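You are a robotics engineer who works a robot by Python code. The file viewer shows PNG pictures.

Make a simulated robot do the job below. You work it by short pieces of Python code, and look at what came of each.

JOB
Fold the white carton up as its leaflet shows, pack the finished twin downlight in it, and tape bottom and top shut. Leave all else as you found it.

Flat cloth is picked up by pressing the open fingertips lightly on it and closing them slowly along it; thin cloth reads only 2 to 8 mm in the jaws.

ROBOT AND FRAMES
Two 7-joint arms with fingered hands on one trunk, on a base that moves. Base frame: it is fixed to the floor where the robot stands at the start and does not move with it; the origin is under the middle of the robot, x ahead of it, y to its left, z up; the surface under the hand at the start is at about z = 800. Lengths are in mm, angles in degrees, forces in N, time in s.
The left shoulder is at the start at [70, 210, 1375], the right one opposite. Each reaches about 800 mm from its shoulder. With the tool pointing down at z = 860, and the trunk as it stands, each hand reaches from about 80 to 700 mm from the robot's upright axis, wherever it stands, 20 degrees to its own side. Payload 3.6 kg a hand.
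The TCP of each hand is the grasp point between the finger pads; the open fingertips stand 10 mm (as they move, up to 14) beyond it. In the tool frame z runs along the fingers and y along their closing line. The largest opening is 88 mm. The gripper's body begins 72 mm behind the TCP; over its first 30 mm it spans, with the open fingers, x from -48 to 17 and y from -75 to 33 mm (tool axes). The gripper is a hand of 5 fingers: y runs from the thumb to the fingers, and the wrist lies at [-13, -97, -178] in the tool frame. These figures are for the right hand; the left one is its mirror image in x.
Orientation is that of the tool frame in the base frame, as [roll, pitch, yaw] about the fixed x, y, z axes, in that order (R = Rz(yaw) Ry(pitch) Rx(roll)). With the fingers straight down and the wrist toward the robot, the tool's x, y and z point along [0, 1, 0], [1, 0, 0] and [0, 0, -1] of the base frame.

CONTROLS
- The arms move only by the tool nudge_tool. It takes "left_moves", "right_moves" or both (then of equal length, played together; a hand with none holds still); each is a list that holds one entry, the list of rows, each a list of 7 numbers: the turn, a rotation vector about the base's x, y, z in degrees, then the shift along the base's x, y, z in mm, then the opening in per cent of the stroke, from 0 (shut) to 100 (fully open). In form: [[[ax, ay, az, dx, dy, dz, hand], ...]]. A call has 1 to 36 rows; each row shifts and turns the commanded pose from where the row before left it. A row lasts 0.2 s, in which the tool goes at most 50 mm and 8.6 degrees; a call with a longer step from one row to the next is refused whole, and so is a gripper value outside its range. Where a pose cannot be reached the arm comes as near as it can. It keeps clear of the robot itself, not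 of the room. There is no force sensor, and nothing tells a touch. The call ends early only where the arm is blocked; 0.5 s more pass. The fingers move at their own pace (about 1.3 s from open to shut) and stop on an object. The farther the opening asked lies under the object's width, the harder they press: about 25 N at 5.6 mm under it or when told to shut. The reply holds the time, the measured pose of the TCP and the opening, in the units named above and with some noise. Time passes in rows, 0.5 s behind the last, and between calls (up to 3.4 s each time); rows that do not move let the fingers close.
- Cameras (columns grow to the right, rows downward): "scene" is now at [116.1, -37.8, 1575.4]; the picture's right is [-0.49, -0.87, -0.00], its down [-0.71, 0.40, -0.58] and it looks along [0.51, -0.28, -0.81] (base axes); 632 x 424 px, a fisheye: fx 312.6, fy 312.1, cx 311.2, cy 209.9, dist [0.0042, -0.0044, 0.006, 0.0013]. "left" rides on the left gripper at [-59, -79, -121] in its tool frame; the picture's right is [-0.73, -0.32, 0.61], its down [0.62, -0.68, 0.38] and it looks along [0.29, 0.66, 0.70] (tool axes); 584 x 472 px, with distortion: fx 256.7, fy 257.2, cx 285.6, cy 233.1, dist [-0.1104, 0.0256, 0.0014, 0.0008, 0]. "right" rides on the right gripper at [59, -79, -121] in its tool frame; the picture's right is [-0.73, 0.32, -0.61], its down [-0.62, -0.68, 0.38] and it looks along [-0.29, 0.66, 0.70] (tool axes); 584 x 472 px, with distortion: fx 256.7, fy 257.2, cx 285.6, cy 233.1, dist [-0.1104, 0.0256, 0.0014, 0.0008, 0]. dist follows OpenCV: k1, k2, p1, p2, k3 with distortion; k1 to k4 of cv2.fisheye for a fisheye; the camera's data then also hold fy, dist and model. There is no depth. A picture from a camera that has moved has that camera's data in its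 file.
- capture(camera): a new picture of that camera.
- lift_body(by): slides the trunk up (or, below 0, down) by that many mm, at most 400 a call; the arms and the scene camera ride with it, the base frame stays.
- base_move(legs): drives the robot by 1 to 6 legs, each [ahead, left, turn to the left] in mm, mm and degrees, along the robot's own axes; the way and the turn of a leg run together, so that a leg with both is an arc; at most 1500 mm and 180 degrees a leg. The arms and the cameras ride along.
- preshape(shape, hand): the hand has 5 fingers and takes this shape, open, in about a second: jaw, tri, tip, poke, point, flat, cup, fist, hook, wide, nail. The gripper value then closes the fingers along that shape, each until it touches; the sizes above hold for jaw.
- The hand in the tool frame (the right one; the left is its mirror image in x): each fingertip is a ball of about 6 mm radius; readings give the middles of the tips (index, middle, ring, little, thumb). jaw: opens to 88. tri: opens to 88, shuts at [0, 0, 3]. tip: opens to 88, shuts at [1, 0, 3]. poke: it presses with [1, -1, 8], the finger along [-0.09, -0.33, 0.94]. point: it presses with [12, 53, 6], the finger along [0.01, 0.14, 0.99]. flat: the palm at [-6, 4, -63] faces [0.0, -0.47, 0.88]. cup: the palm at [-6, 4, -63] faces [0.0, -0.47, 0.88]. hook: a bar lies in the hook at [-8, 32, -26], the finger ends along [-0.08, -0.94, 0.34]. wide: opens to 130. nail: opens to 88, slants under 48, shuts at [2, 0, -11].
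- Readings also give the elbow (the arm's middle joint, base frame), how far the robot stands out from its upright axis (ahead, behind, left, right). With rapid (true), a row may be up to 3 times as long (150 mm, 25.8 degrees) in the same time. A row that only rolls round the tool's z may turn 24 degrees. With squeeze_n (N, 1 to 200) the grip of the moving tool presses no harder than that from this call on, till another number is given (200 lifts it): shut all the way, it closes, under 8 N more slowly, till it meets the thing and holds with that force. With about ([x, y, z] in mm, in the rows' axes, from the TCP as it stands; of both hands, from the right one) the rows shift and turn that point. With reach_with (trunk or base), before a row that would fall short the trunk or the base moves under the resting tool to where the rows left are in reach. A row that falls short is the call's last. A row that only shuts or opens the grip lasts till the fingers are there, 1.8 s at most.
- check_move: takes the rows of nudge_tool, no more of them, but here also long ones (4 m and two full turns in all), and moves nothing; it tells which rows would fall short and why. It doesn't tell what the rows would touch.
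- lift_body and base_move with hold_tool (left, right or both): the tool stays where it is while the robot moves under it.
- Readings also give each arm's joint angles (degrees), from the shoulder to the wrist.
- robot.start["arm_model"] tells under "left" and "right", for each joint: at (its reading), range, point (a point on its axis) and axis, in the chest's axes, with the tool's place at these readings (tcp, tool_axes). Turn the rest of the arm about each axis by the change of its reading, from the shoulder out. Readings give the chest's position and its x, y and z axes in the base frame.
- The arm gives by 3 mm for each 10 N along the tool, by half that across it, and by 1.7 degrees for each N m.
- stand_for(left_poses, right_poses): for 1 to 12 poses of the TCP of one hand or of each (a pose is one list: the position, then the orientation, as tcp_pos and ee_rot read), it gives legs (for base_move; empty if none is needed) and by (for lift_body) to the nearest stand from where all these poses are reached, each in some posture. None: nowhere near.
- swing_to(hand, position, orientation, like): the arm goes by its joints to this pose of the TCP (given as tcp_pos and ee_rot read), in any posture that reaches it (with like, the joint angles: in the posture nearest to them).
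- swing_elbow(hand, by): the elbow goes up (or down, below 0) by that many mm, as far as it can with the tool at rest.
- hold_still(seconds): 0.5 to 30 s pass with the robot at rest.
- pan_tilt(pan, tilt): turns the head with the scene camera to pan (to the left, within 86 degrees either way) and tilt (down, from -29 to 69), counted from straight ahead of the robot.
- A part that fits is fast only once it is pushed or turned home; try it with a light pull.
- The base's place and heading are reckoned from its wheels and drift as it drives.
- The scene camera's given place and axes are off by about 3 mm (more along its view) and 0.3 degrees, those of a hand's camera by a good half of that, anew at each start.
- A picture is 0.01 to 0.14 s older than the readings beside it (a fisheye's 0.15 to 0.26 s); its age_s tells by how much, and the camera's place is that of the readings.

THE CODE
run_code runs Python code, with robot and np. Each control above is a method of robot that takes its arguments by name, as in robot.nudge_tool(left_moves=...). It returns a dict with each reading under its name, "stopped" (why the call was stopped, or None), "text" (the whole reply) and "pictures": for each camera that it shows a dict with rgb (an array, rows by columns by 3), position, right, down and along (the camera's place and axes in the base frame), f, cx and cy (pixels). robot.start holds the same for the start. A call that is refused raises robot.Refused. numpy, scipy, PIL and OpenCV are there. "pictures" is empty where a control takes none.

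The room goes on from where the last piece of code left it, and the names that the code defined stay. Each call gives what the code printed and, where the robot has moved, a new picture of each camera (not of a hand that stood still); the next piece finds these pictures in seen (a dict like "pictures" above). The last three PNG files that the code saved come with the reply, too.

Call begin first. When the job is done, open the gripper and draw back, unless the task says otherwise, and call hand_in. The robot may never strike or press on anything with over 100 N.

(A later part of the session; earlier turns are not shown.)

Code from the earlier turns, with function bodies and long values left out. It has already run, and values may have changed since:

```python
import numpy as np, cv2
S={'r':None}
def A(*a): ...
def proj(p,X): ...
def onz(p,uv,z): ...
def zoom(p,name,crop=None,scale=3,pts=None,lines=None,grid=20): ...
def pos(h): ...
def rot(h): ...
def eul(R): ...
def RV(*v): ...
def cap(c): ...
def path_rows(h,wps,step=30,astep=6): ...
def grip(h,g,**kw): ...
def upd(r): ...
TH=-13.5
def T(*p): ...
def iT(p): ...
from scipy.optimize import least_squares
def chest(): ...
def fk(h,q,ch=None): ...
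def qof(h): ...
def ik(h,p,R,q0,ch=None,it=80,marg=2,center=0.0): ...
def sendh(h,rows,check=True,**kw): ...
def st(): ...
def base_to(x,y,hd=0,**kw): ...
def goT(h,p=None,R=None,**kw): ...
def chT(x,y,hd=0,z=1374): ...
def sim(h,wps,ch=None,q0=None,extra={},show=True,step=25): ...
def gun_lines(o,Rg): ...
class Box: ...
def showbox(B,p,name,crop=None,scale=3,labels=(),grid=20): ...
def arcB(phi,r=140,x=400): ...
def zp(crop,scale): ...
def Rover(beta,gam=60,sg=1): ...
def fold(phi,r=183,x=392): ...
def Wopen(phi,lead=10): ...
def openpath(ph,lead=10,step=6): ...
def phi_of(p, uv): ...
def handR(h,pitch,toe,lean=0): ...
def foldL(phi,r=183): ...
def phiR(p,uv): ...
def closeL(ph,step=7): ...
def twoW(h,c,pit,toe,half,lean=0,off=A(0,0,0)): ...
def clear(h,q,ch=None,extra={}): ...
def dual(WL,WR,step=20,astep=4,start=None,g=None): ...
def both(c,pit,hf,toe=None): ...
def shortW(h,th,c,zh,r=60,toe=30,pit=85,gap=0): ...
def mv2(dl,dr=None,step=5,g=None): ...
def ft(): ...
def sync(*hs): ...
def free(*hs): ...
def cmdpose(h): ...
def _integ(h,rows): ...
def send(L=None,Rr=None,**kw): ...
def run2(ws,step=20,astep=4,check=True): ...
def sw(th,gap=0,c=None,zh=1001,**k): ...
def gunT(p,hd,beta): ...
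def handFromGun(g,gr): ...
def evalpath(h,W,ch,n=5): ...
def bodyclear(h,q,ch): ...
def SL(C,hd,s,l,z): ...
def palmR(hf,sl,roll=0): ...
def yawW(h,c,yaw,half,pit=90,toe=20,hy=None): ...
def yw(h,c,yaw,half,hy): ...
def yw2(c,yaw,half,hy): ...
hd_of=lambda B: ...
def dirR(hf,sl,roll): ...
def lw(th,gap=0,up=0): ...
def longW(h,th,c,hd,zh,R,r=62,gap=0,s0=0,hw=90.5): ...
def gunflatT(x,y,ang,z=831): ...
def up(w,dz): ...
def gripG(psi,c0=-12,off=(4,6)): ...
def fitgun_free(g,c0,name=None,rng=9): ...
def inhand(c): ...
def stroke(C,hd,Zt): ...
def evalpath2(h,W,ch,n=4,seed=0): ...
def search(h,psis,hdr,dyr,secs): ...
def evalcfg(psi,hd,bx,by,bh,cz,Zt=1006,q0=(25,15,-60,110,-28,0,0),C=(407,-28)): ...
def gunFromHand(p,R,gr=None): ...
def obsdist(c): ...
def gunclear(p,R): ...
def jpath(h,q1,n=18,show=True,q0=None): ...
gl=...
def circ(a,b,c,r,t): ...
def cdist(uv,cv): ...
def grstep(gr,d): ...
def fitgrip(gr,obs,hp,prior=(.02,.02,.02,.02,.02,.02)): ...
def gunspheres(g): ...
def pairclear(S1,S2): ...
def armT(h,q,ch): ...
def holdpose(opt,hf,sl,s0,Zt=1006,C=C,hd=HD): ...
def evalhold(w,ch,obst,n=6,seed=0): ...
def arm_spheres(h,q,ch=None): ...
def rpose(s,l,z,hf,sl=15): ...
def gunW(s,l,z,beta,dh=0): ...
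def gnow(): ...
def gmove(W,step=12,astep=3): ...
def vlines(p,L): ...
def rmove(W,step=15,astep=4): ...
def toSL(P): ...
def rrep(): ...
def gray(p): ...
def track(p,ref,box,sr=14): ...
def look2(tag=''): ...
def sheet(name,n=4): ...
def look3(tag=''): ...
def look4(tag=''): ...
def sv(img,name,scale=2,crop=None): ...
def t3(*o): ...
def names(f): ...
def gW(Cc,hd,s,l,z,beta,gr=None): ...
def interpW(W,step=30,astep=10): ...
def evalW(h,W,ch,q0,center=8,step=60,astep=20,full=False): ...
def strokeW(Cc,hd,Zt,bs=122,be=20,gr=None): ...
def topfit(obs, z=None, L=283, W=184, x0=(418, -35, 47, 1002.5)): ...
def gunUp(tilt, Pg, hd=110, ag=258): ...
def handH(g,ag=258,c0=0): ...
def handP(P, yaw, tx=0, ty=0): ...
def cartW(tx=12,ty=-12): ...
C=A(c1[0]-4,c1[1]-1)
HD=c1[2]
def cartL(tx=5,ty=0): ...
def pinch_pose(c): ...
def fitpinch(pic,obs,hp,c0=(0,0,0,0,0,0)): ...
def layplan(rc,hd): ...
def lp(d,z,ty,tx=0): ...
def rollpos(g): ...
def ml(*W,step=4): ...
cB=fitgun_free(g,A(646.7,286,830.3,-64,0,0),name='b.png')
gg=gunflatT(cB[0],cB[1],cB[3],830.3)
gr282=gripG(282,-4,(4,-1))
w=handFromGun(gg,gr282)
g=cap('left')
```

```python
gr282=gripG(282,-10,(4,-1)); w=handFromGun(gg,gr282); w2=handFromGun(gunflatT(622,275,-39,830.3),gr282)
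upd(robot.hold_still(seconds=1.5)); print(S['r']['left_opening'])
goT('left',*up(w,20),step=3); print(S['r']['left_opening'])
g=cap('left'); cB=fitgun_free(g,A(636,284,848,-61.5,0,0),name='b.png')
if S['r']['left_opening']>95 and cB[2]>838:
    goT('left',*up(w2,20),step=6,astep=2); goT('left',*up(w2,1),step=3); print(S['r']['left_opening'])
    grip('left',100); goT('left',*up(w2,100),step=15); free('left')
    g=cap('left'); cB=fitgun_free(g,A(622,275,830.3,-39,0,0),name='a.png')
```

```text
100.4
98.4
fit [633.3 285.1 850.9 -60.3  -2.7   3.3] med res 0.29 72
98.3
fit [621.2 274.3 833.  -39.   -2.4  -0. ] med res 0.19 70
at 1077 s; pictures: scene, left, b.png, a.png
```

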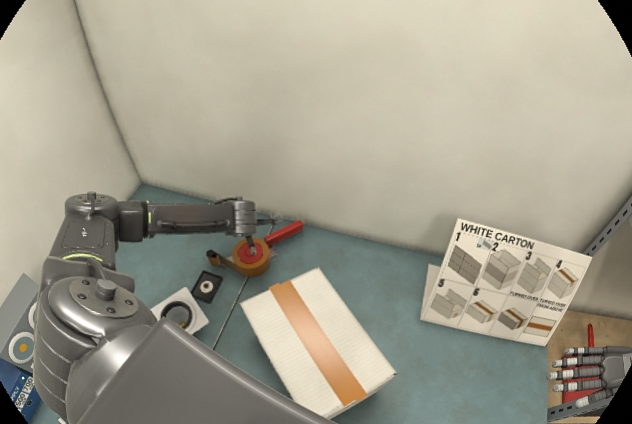

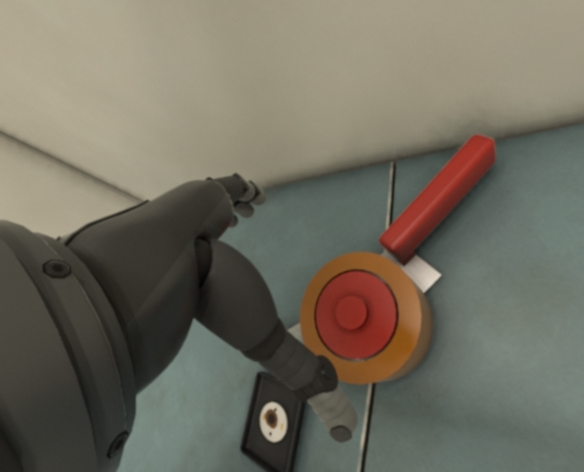

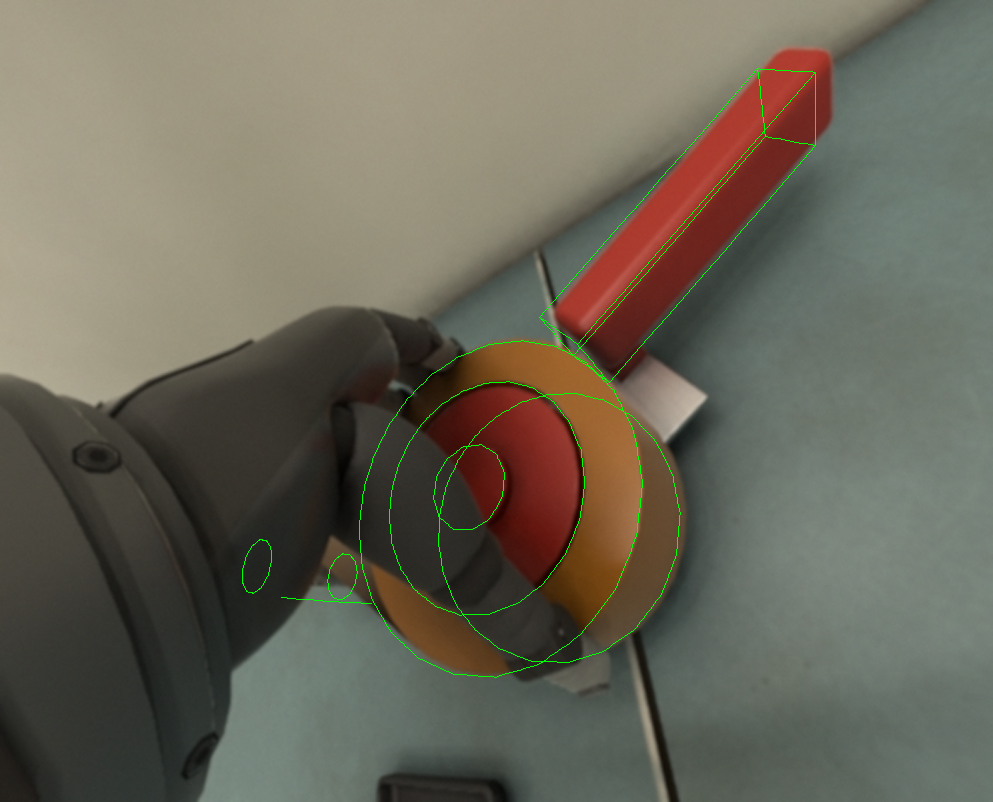

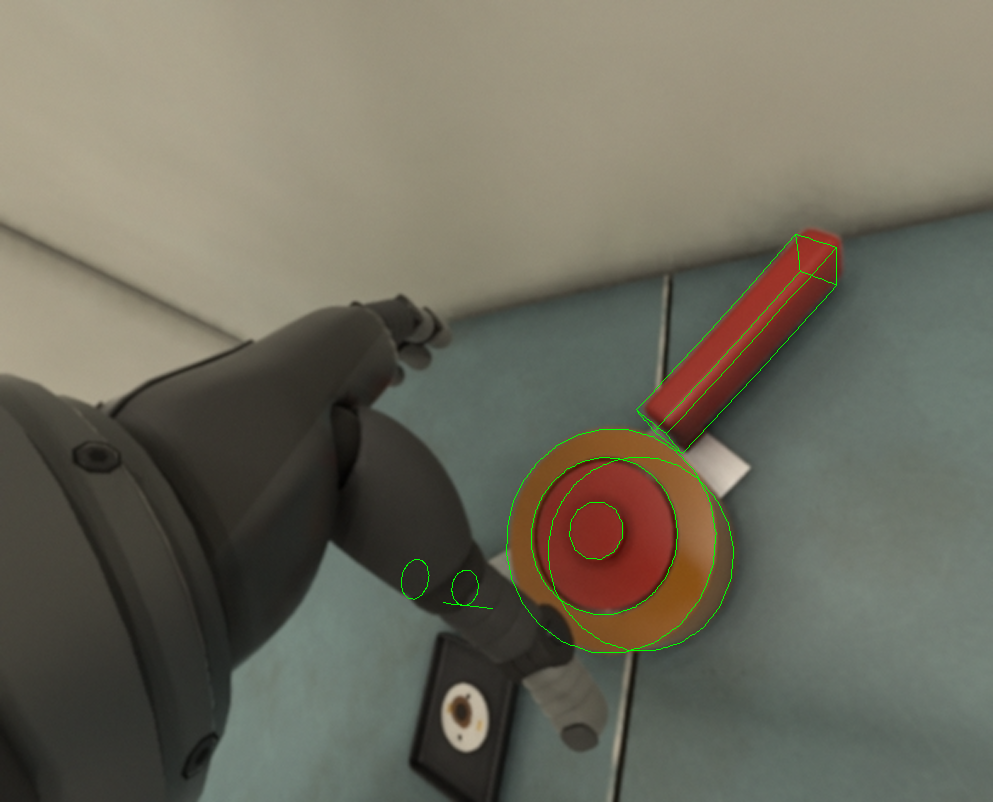

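```python
gg=gunflatT(621.2,274.3,-39,830.5); gr70=gripG(70,-9,(4,1)); w=handFromGun(gg,gr70)
for cfg in ((77,-51,-12.2,1379),(77,-51,-12.2,1300),(77,-10,-12,1320),(77,-10,-22,1320),(77,-10,-22,1280),(50,-10,-22,1280)):
    ch=chT(*cfg)
    r=evalW('left',[w,up(w,150)],ch,(56,61,-100,51,-40,70,48),full=True,step=150)
    print('   roll',cfg,[(round(k[1],1),round(k[2])) for k in r],np.round(r[0][0]).astype(int),[k for k in clear('left',r[0][0],ch) if k[1] not in('table','tableL')][:1],clear('right',qof('right'),ch)[:2])
st()
```

```text
roll (77, -51, -12.2, 1379) [(np.float64(32.5), 8), (np.float64(0.0), 5)] [ 50  40 -96  21 -35  73  42] [(128, 'downlight', 'cam')] [(83, 'post', 'hand'), (115, 'shelf', 'hand')]
   roll (77, -51, -12.2, 1300) [(np.float64(0.0), 3), (np.float64(0.0), 2)] [ 57  46 -96  28 -41  78  49] [(102, 'wall', 'hand')] [(83, 'post', 'hand'), (84, 'shelf', 'hand')]
   roll (77, -10, -12, 1320) [(np.float64(0.0), 8), (np.float64(0.0), 6)] [ 56  44 -94  32 -43  73  53] [(102, 'wall', 'hand')] [(125, 'post', 'hand'), (129, 'shelf', 'hand')]
   roll (77, -10, -22, 1320) [(np.float64(0.0), 14), (np.float64(0.0), 8)] [ 47  61 -89  46 -39  67  53] [(102, 'wall', 'hand')] [(118, 'post', 'hand'), (122, 'shelf', 'hand')]
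   roll (77, -10, -22, 1280) [(np.float64(0.0), 15), (np.float64(0.0), 4)] [ 51  68 -89  57 -42  66  59] [(102, 'wall', 'hand')] [(118, 'post', 'hand'), (118, 'shelf', 'hand')]
   roll (50, -10, -22, 1280) [(np.float64(0.0), 9), (np.float64(0.0), 2)] [ 55  61 -92  45 -40  72  56] [(102, 'wall', 'hand')] [(134, 'post', 'hand'), (134, 'shelf', 'hand')]
left T [625.5 274.2 938.8] z [-0.    0.01 -1.  ] y [0.78 0.63 0.  ] open 129.2 wide q [ 37  66 -72  96  24 -65 103] elbT [ 342.  383. 1262.]
right T [ 317.5 -435.4 1170.6] z [ 0.01  0.14 -0.99] y [0.03 0.99 0.14] open 0.1 flat q [ 80  95 -89 116 132 -76 -89] elbT [  31. -570. 1378.]
baseT [ 77.21 -51.29] hd -12.2 chest z 1376.8 t 1076.8
at 1077 s; pictures: none, as the robot has not moved
```

```python
W=[handP((600,310,1020),10),handP((570,330,1040),-30),handP((560,330,1040),-75)]
sim('left',W)
for k in W: goT('left',*k,astep=7)
st()
ch=chT(77,-12,-22,1310); print(clear('left',qof('left'),ch)[:3])
base_to(77,-12,-22); upd(robot.lift_body(by=float(1310-chest()[0][2]))); st()
```

```text
[ 600  310 1020] q [ 39  87 -72 109  34 -41  75] err 0.0 m 20 elb [ 288  434 1350] clr (118, 'carton', 'cam')
[ 570  330 1040] q [ 36  96 -71 102 106 -19 -26] err 0.0 m 35 elb [ 260  443 1387] clr (164, 'carton', 'cam')
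[ 560  330 1040] q [ 45  88 -73  84 134 -54 -91] err 0.0 m 27 elb [ 289  434 1355] clr (196, 'wall', 'hand')
left T [ 558.9  329.4 1040.1] z [-0. -0. -1.] y [ 0.26 -0.97  0.  ] open 129.2 wide q [ 42  88 -71  84 135 -54 -91] elbT [ 288.  434. 1355.]
right T [ 317.7 -434.9 1170.7] z [ 0.01  0.14 -0.99] y [0.03 0.99 0.14] open 0.1 flat q [ 80  95 -89 116 132 -76 -89] elbT [  32. -571. 1377.]
baseT [ 77.21 -51.29] hd -12.2 chest z 1377.2 t 1082.1
[(147, 'wall', 'hand'), (179, 'carton', 'hand'), (199, 'table', 'hand')]
left T [616.8 278.  973.4] z [-0. -0. -1.] y [ 0.09 -1.    0.  ] open 129.2 wide q [ 41  88 -70  84 135 -54 -91] elbT [ 371.  429. 1293.]
right T [ 246.4 -432.1 1102.7] z [ 0.03  0.13 -0.99] y [0.2  0.97 0.14] open 0.1 flat q [ 81  95 -90 116 132 -76 -89] elbT [ -54. -518. 1311.]
baseT [74.62 -6.67] hd -22.9 chest z 1312.0 t 1086.0
at 1086 s; pictures: scene, right, left
```

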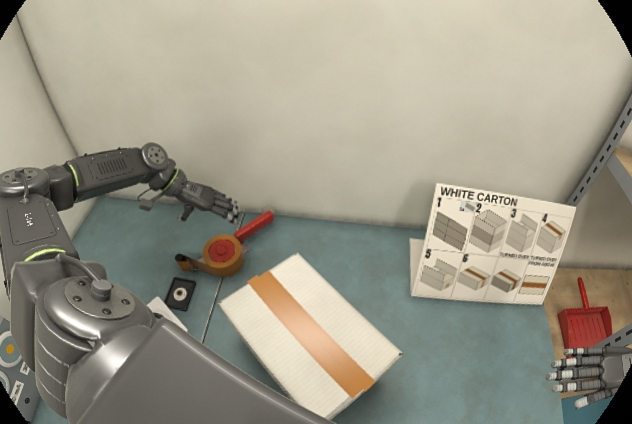

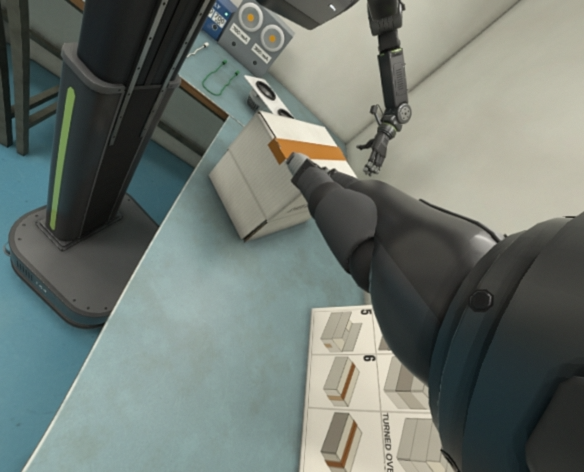

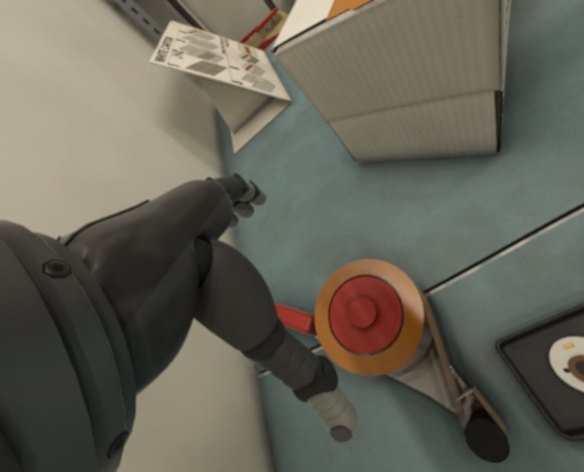

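```python
w0=handP((540,380,1080),-70)
rr=evalW('left',[(iT(pos('left')),rot('left')),w0],chest(),qof('left'),center=0,full=True); qa=rr[-1][0]; print(np.round(qa))
qb,e=ik('left',T(*w0[0]),w0[1],A(qa[0],qa[1],qa[2],qa[3],qa[4]-180,-qa[5],qa[6]+180)); print(np.round(qb),e)
for t in np.linspace(0,1,9):
    q=qa+(qb-qa)*t; print(np.round(iT(fk('left',q)[0])),clear('left',q)[:2])
```

```text
[ 42. 117. -76.  98. 153. -53. -95.]
[ 42. 117. -76.  98. -27.  53.  85.] 2.718653752946664e-07
[ 540.  380. 1080.] [(227, 'wall', 'hand'), (241, 'carton', 'hand')]
[ 564.  443. 1063.] [(201, 'wall', 'hand'), (242, 'downlight', 'hand')]
[ 601.  489. 1073.] [(169, 'wall', 'hand'), (270, 'carton', 'upper')]
[ 643.  506. 1100.] [(138, 'wall', 'hand'), (270, 'carton', 'upper')]
[ 675.  487. 1129.] [(119, 'wall', 'hand'), (270, 'carton', 'upper')]
[ 684.  444. 1144.] [(119, 'wall', 'hand'), (270, 'carton', 'upper')]
[ 661.  396. 1136.] [(140, 'wall', 'hand'), (270, 'carton', 'upper')]
[ 609.  370. 1110.] [(178, 'wall', 'hand'), (270, 'carton', 'upper')]
[ 540.  380. 1080.] [(227, 'wall', 'hand'), (241, 'carton', 'hand')]
at 1086 s; pictures: none, as the robot has not moved
```

```python
goT('left',*w0)
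upd(robot.swing_to(hand='left',position=[float(v) for v in T(*w0[0])],orientation=[float(v) for v in eul(w0[1])],like=[float(v) for v in qb]))
st()
W=[handP((600,300,980),-95),up(w,70),w]
sim('left',W)
for k in W[:2]: goT('left',*k)
g=cap('left'); cB=fitgun_free(g,A(621.2,274.3,830.5,-39,0,0),name='a.png'); st()
```

```text
left pos err [-1.19  2.56 -1.6 ]
left T [ 540.7  380.1 1080.1] z [ 0. -0. -1.] y [ 0.34 -0.94  0.  ] open 129.2 wide q [ 39 118 -75  98 -25  53  83] elbT [ 268.  448. 1404.]
right T [ 246.5 -432.  1102.4] z [ 0.03  0.13 -0.99] y [0.2  0.97 0.14] open 0.1 flat q [ 82  95 -90 116 132 -77 -88] elbT [ -55. -517. 1309.]
baseT [74.62 -6.67] hd -22.9 chest z 1308.4 t 1091.4
[600 300 980] q [ 36  89 -63  82 -45  63  80] err 0.0 m 18 elb [ 363  433 1291] clr (143, 'wall', 'hand')
[618 277 910] q [ 38  73 -64  66 -54  72  68] err 0.0 m 9 elb [ 404  393 1225] clr (102, 'wall', 'hand')
[618 277 840] q [ 35  62 -65  50 -54  71  59] err 0.0 m 10 elb [ 418  359 1180] clr (64, 'table', 'hand')
fit [623.9 273.2 829.1 -38.5   1.9   6.7] med res 0.2 51
left T [617.1 276.1 908.5] z [-0.  0. -1.] y [-0.33 -0.95 -0.  ] open 129.2 wide q [ 36  73 -63  67 -54  71  68] elbT [ 403.  394. 1226.]
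right T [ 246.4 -432.1 1102.3] z [ 0.03  0.13 -0.99] y [0.2  0.97 0.14] open 0.1 flat q [ 82  95 -90 116 132 -77 -88] elbT [ -54. -515. 1309.]
baseT [74.62 -6.67] hd -22.9 chest z 1309.8 t 1094.2
at 1094 s; pictures: scene, left, a.png
```

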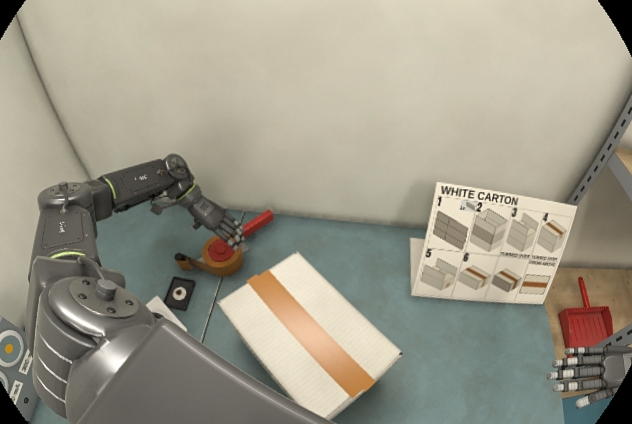

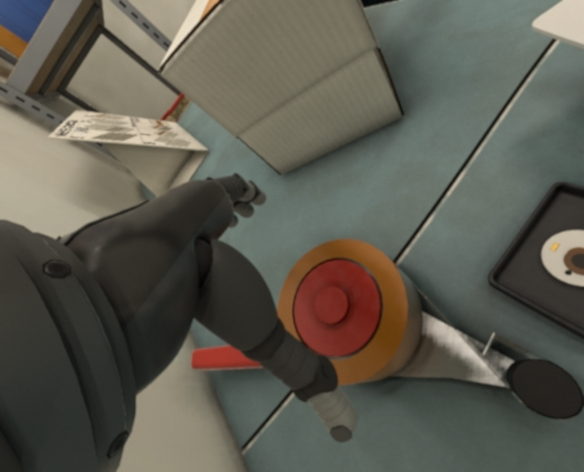

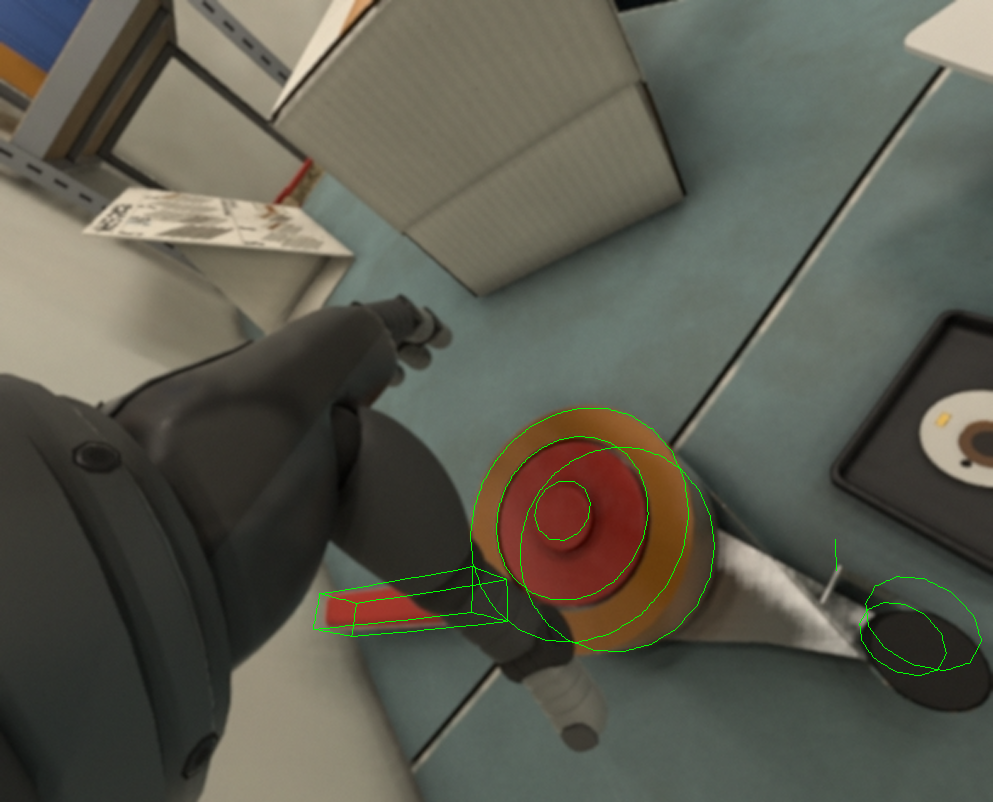

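```python
def flatfit(g,obs,x0,z=830.5):
    def f(c):
        o,Rg=gunflatT(c[0],c[1],c[2],c[3]); r=[]
        for X,u in obs: r+=list(np.ravel(proj(g,T(*(o+Rg@A(*X)))))[:2]-np.array(u))
        return r+[(c[3]-z)*0.7]
    s=least_squares(f,list(x0)+[z]); print('flat',np.round(s.x,1),np.round(s.fun,1)); return s.x
cF=flatfit(g,[((106.7,59.6,-27.5),(331.5,302.5)),((0,0,-25),(544.5,387))],(621,274,-39))
o,Rg=gunflatT(*cF)
zoom(g,'a.png',crop=(170,220,584,450),scale=2.8,grid=20,lines=gun_lines(T(*o),RV(0,0,TH)@Rg))
```

```text
flat [621.8 274.7 -41.9 830.4] [-0. -0.  0.  0. -0.]
at 1094 s; pictures: a.png
```

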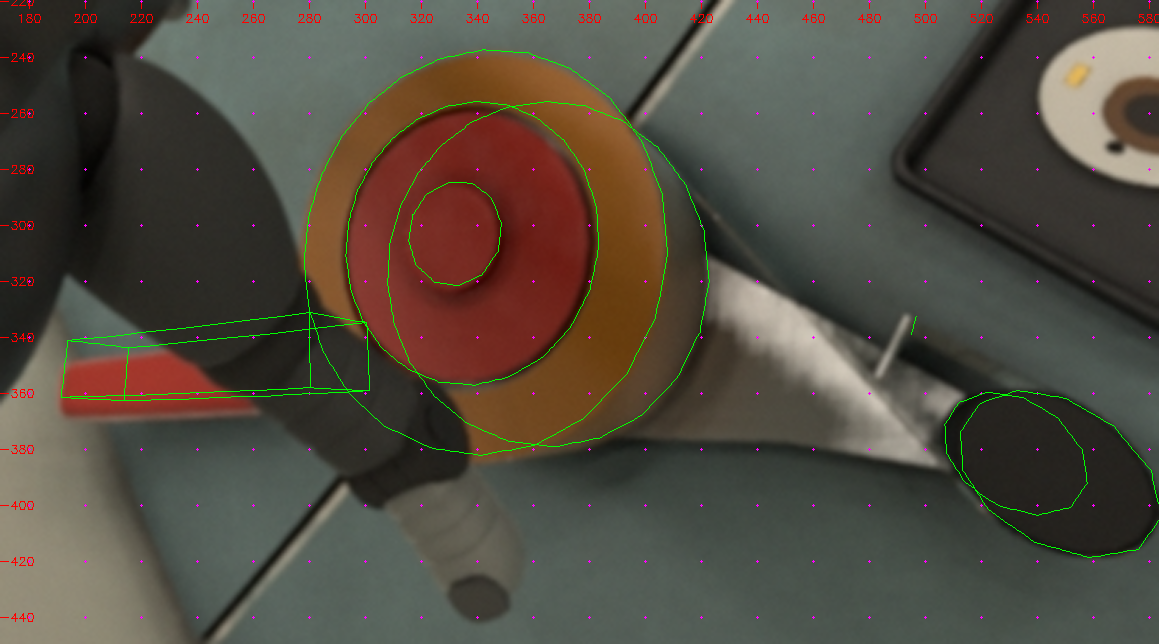

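```python
def rollgrip(w,h='left'):
    sync(h)
    goT(h,*up(w,35),step=20); goT(h,*w,step=8)
    grip(h,0); dz=0
    for i in range(8):
        upd(robot.hold_still(seconds=1.5)); op=S['r'][h+'_opening']
        ft_=np.array(S['r'][h+'_fingertips']); print(dz,op,np.round(ft_[[0,1,2,4]][:,1:]).tolist(),np.round(iT(pos(h))-w[0],1))
        if op<104: break
        dz+=1.5; goT(h,*up(w,dz),step=3)
    return dz
gg=gunflatT(621.6,274.6,-39.5,830.5); w=handFromGun(gg,gripG(70,-7,(4,1)))
dz=rollgrip(w)
upd(robot.hold_still(seconds=1.5)); print(S['r']['left_opening'])
goT('left',*up(w,dz+20),step=3); print(S['r']['left_opening'])
upd(robot.hold_still(seconds=1.0)); print(S['r']['left_opening'],np.round(S['r']['left_fingertips']))
g=cap('left'); zoom(g,'a.png',crop=(170,160,584,450),scale=2.8,grid=20,lines=gl())
```

```text
0 104.1 [[57.0, -3.0], [57.0, 0.0], [56.0, -2.0], [-56.0, -2.0]] [-1.  -0.1  0.8]
1.5 103.4 [[57.0, -3.0], [56.0, 0.0], [55.0, -4.0], [-57.0, -2.0]] [ 0.8 -0.4  0.5]
103.4
102.7
102.7 [[ -6.  56.  -4.]
 [  8.  56.   0.]
 [ 23.  55.  -2.]
 [ 37.  51. -19.]
 [ -1. -57.  -2.]]
at 1106 s; pictures: scene, left, a.png
```

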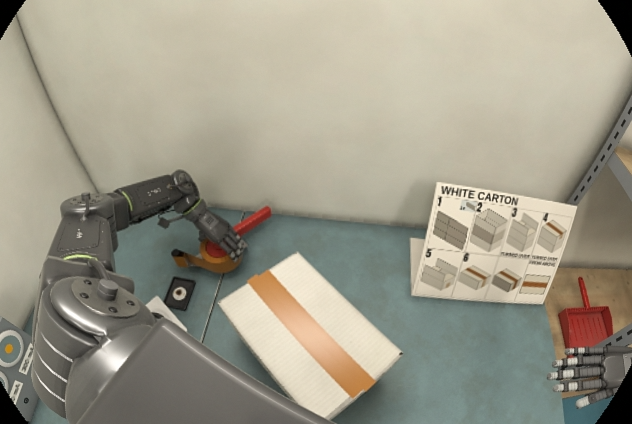

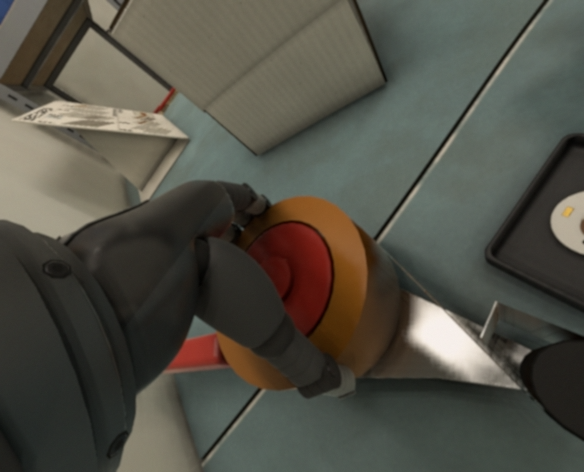

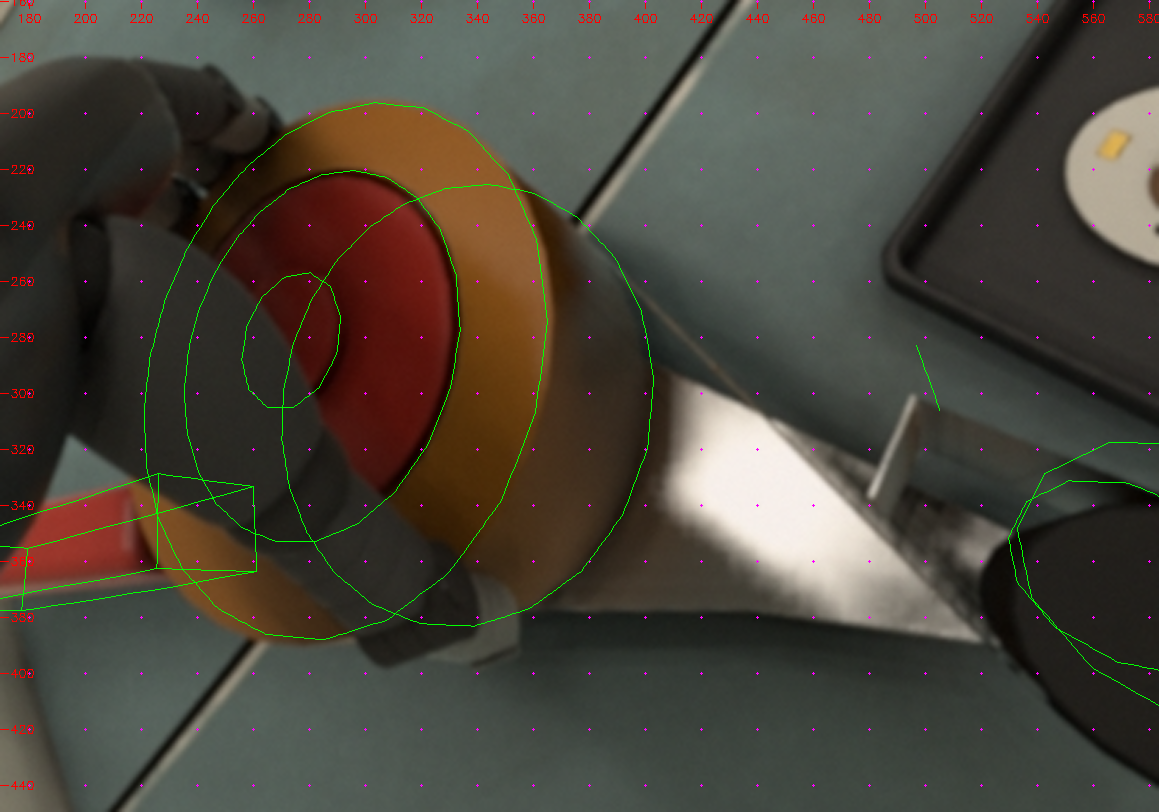

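```python
goT('left',*up(w,120),step=10); free('left')
W=[(A(570,300,1060),RV(0,0,15)@w[1])]
sim('left',W); goT('left',*W[0],step=15,astep=3)
print(S['r']['left_opening'])
chS=chT(-89,-16,9.6,1310)
wt=gW(C,HD,100,150,1090,55)
q1,e=ik('left',T(*wt[0]),wt[1],A(31,40,-60,100,0,30,10),chS,center=8); print(np.round(q1),e)
qa=qof('left')
for t in np.linspace(0,1,7):
    q=qa+(q1-qa)*t; pp,RR,_=fk('left',q,chS); print(np.round(iT(pp)),clear('left',q,chS)[:1],gunclear(pp,RR))
for t in np.linspace(0,1,5):
    ch=chT(74.6,-6.7,-22.9+32.5*t,1310); pp,RR,_=fk('left',qa,ch); print('turn',np.round(iT(pp)),clear('left',qa,ch)[:1],gunclear(pp,RR),clear('right',qof('right'),ch)[:1])
print(clear('right',qof('right'),chS)[:2])
```

```text
[ 570  300 1060] q [ 37 103 -61  96 -41  64  85] err 0.0 m 9 elb [ 325  449 1350] clr (117, 'wall', 'hand')
102.7
[ 17.  60. -34. 110.  14.  51.  10.] 1.0306297709252203e-07
[ 161.  509. 1061.] [(178, 'boxesL', 'hand')] (114, 'downlight', 'roll')
[ 215.  437. 1062.] [(200, 'boxesL', 'fore')] (110, 'downlight', 'roll')
[ 256.  366. 1076.] [(204, 'boxesL', 'hand')] (100, 'downlight', 'roller')
[ 286.  303. 1101.] [(208, 'downlight', 'cam')] (64, 'robot', 'roll')
[ 308.  254. 1135.] [(199, 'downlight', 'cam')] (13, 'robot', 'roll')
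[ 324.  223. 1173.] [(203, 'downlight', 'cam')] (-16, 'robot', 'roll')
[ 336.  210. 1210.] [(189, 'carton', 'cam')] (-19, 'robot', 'roll')
turn [ 568.  302. 1061.] [(176, 'wall', 'hand')] (46, 'wall', 'h2') [(124, 'post', 'hand')]
turn [ 519.  369. 1061.] [(207, 'carton', 'hand')] (90, 'wall', 'h2') [(119, 'post', 'hand')]
turn [ 462.  428. 1061.] [(211, 'downlight', 'hand')] (112, 'downlight', 'roll') [(147, 'post', 'fore')]
turn [ 396.  478. 1061.] [(212, 'downlight', 'hand')] (114, 'downlight', 'roll') [(149, 'carton', 'tip')]
turn [ 325.  519. 1061.] [(202, 'boxesL', 'hand')] (111, 'boxesL', 'roller') [(137, 'carton', 'tip')]
[(152, 'carton', 'tip'), (220, 'post', 'fore')]
at 1111 s; pictures: scene, left
```

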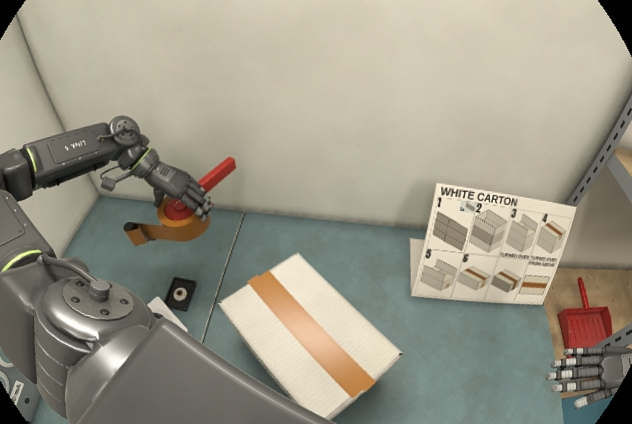

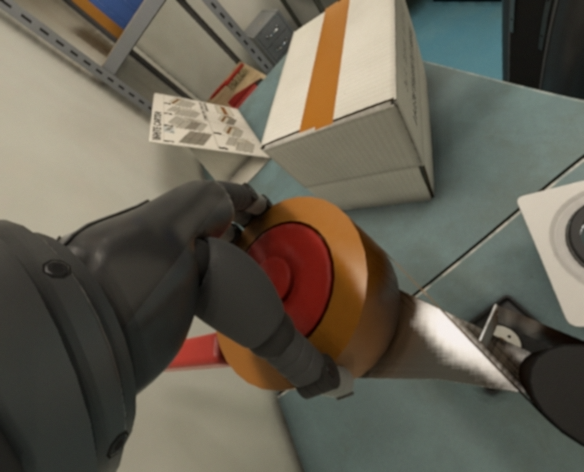

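```python
base_to(-89,-18,9.6); upd(robot.pan_tilt(pan=-2,tilt=50)); st()
wt=gW(C,HD,100,120,1090,55)
q1,e=ik('left',T(*wt[0]),wt[1],A(31,40,-60,100,0,30,10),center=8); print(np.round(q1),e)
Wj=jpath('left',q1,n=18)
```

```text
left T [ 155.8  505.  1060.8] z [ 0.  0. -1.] y [ 0.48 -0.88 -0.  ] open 102.7 wide q [ 43 102 -66  96 -42  64  85] elbT [-133.  495. 1350.]
right T [ 285.8 -282.9 1103. ] z [-0.05  0.13 -0.99] y [-0.36  0.92  0.13] open 0.1 flat q [ 81  95 -90 116 132 -76 -89] elbT [  80. -519. 1315.]
baseT [-86.96 -27.15] hd 10.4 chest z 1311.3 t 1116.4
[ 24.  55. -39. 107.  11.  49.  12.] 4.191669970348692e-08
[ 213  437 1060] [ 40  95 -61  98 -33  62  73] arm (198, 'boxesL', 'fore') gun (108, 'downlight', 'roll')
[ 261  366 1072] [ 36  87 -57 100 -24  59  61] arm (203, 'boxesL', 'hand') gun (97, 'downlight', 'roller')
[ 297  301 1097] [ 33  79 -52 101 -16  57  48] arm (204, 'downlight', 'cam') gun (97, 'downlight', 'roller')
[ 324  248 1132] [ 30  71 -48 103  -7  54  36] arm (195, 'carton', 'hand') gun (93, 'carton', 'roll')
[ 343  211 1171] [ 27  63 -44 105   2  52  24] arm (193, 'carton', 'hand') gun (65, 'carton', 'roller')
[ 359  190 1210] [ 24  55 -39 107  11  49  12] arm (163, 'carton', 'cam') gun (61, 'carton', 'roller')
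at 1116 s; pictures: scene, right, left
```

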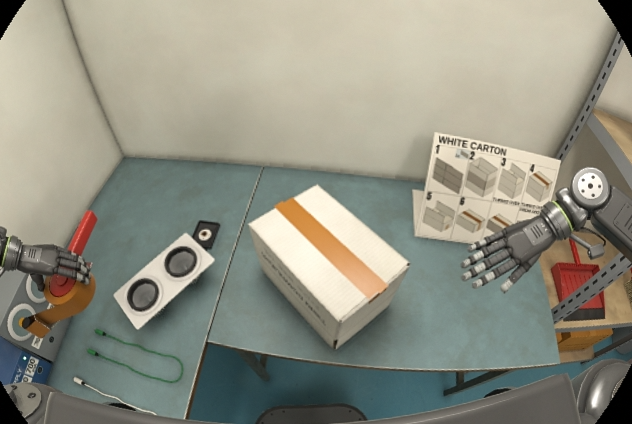

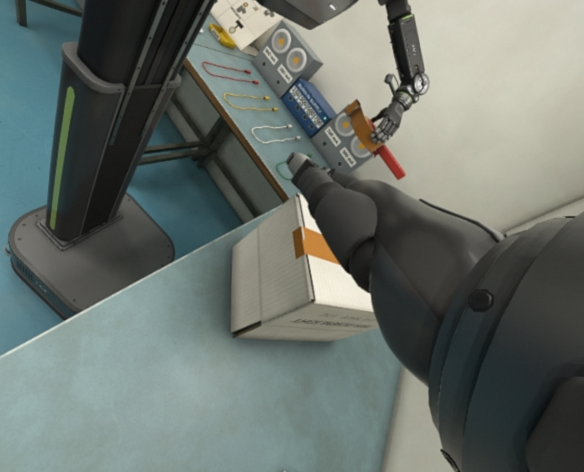

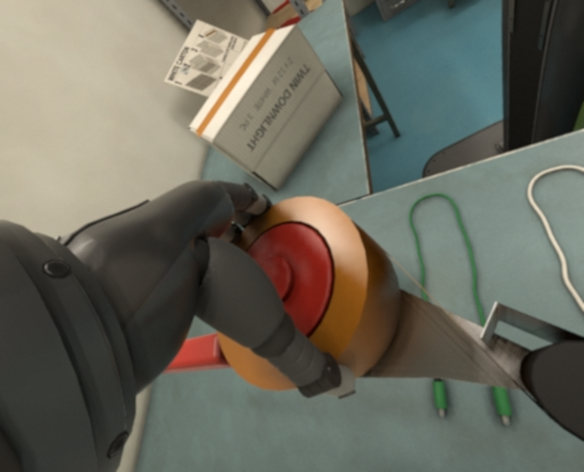

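```python
pC=cap('scene'); rC=cap('right')
sendh('left',path_rows('left',Wj,step=20,astep=4)); print(S['r']['left_opening'])
p=cap('scene'); pr_=cap('right'); g=cap('left'); hp=(pos('left'),rot('left'))
zoom(pC,'a.png',crop=(235,170,425,360),scale=5.5,grid=10)
zoom(p,'b.png',crop=(120,40,340,260),scale=5,grid=10,lines=gl())
zoom(pr_,'c.png',crop=(260,20,440,240),scale=5,grid=10,lines=gl())
```

```text
102.3
at 1125 s; pictures: scene, left, a.png, b.png, c.png
```

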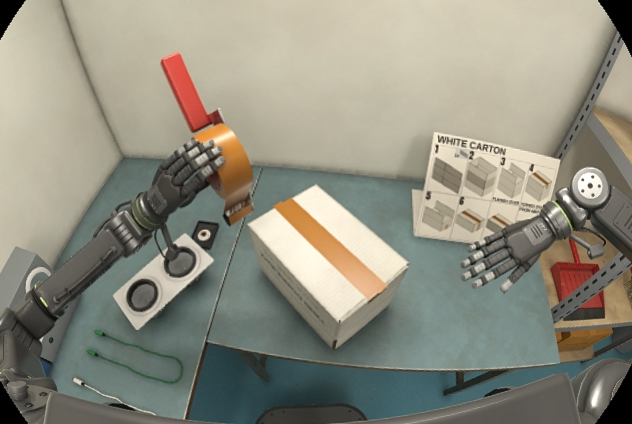

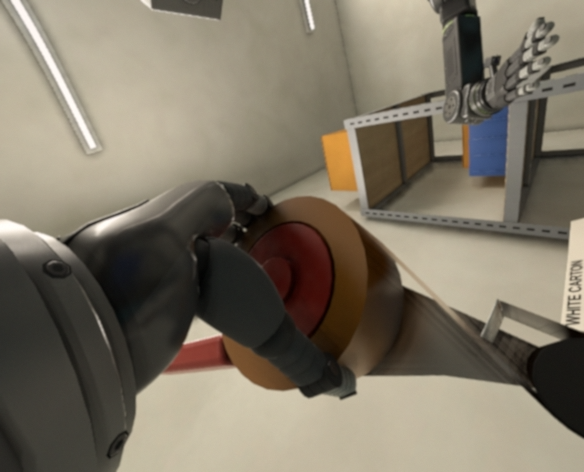

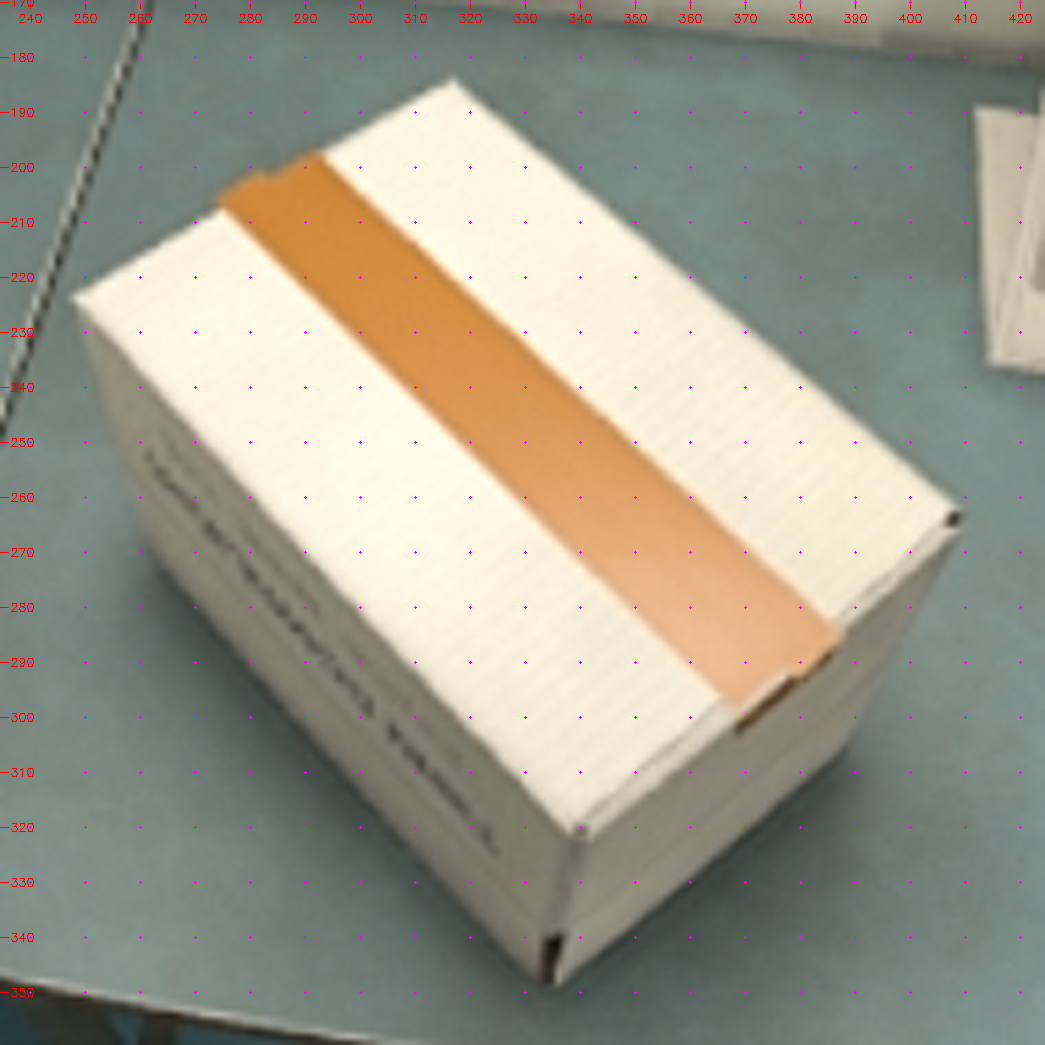

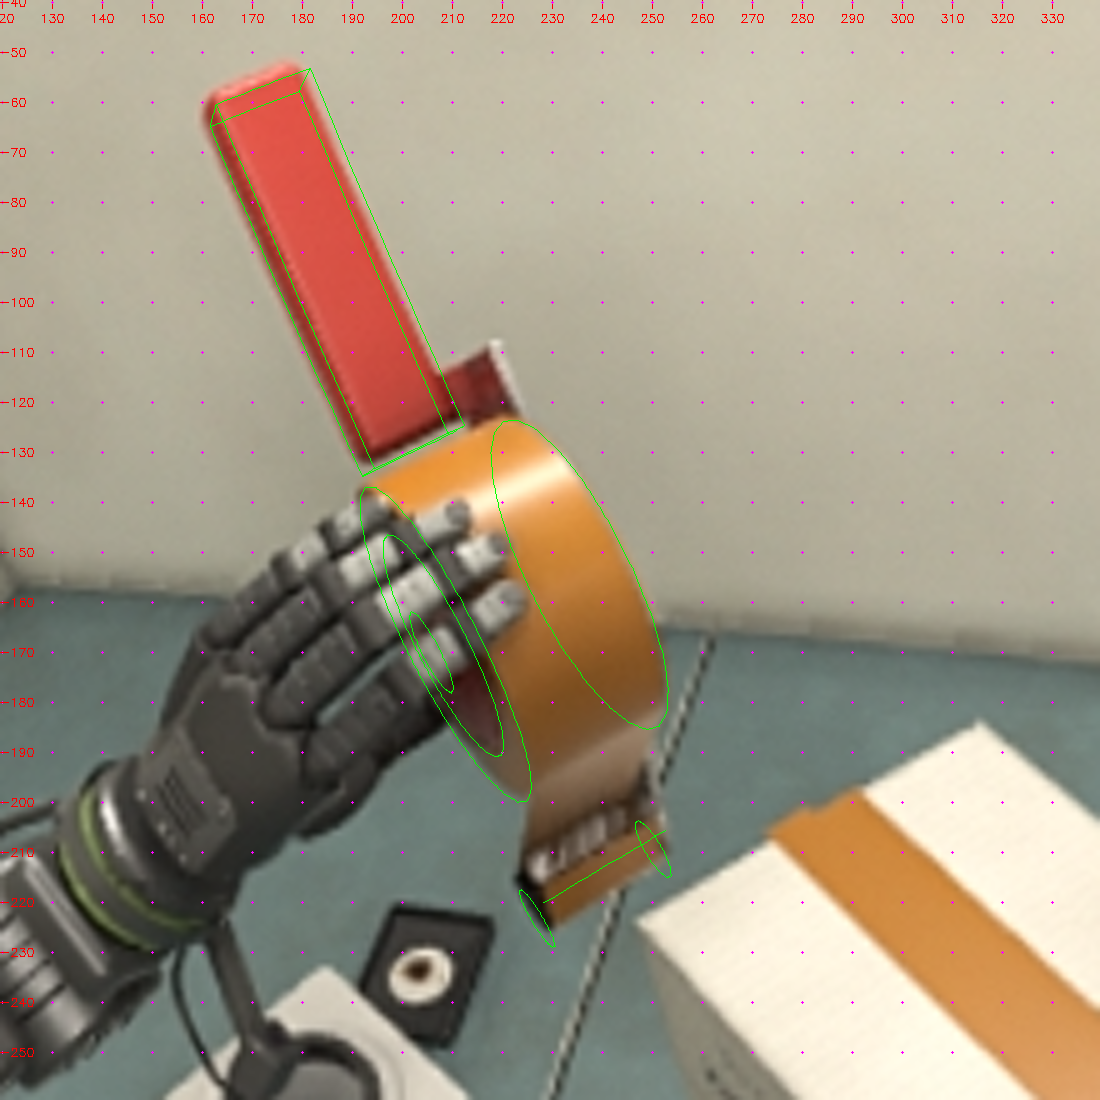

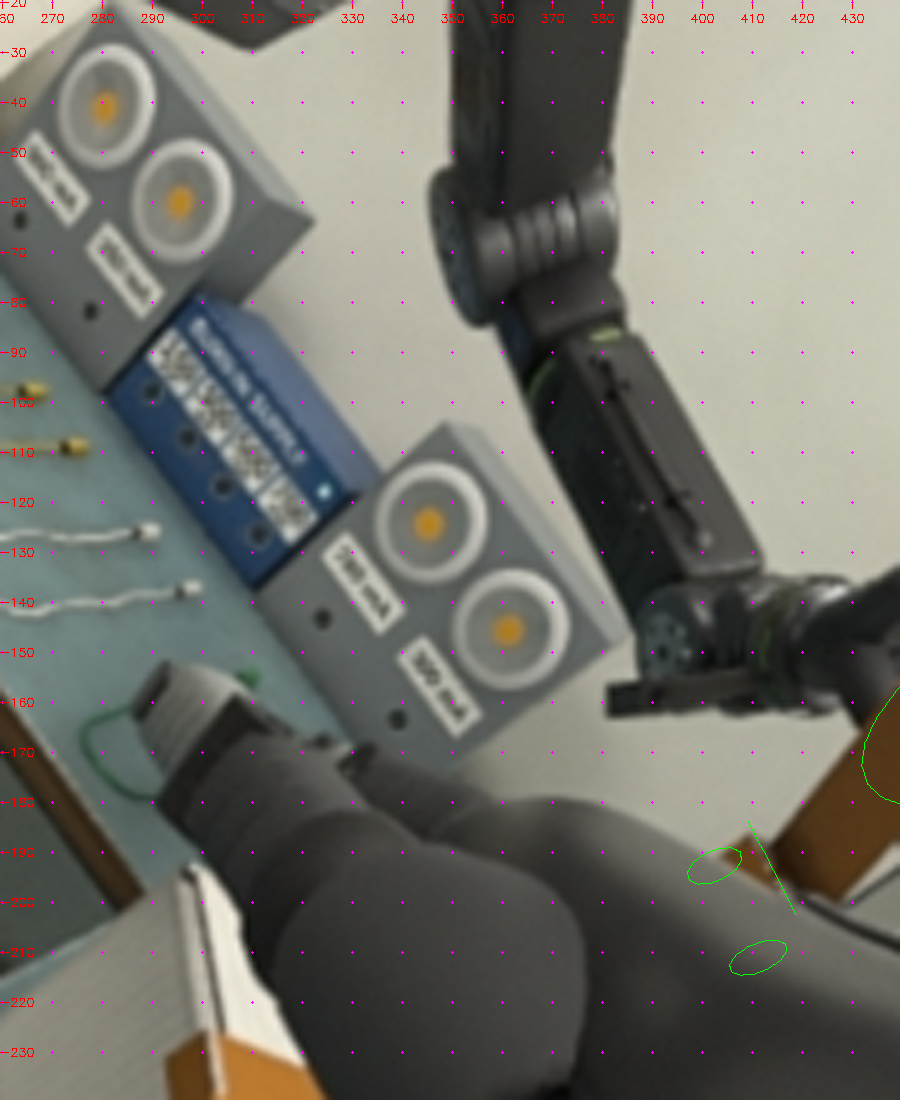

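```python
cc=topfit([(pC,[(339,323),(247.5,224),(317,183.5),(410,263)])],z=998,x0=(385,21,48,1000))
for nm,u in (('tapeN',(377.5,292.5)),('tapeF',(283.5,202))): print(nm,np.round(iT(onz(pC,u,998)),1))
for u in ((334.5,349),(389,305),(260.5,266)): print(np.round(iT(onz(pC,u,797)),1))
zoom(g,'a.png',crop=(204,180,584,440),scale=3,grid=20,lines=gl())
zoom(g,'b.png',crop=(464,280,584,440),scale=7,grid=10)
zoom(rC,'c.png',crop=(220,180,400,360),scale=5,grid=10)
```

```text
top [387.9  19.9  48.2 998.4] res [ 0.8  0.2  1.9 -0.6 -1.2  0.3 -1.7  0.6  0.4]
tapeN [293.  -87.2 998. ]
tapeF [483.9 127.1 998. ]
[230.6 -28.1 797. ]
[ 359.  -151.1  797. ]
[423.8 192.  797. ]
at 1125 s; pictures: a.png, b.png, c.png
```

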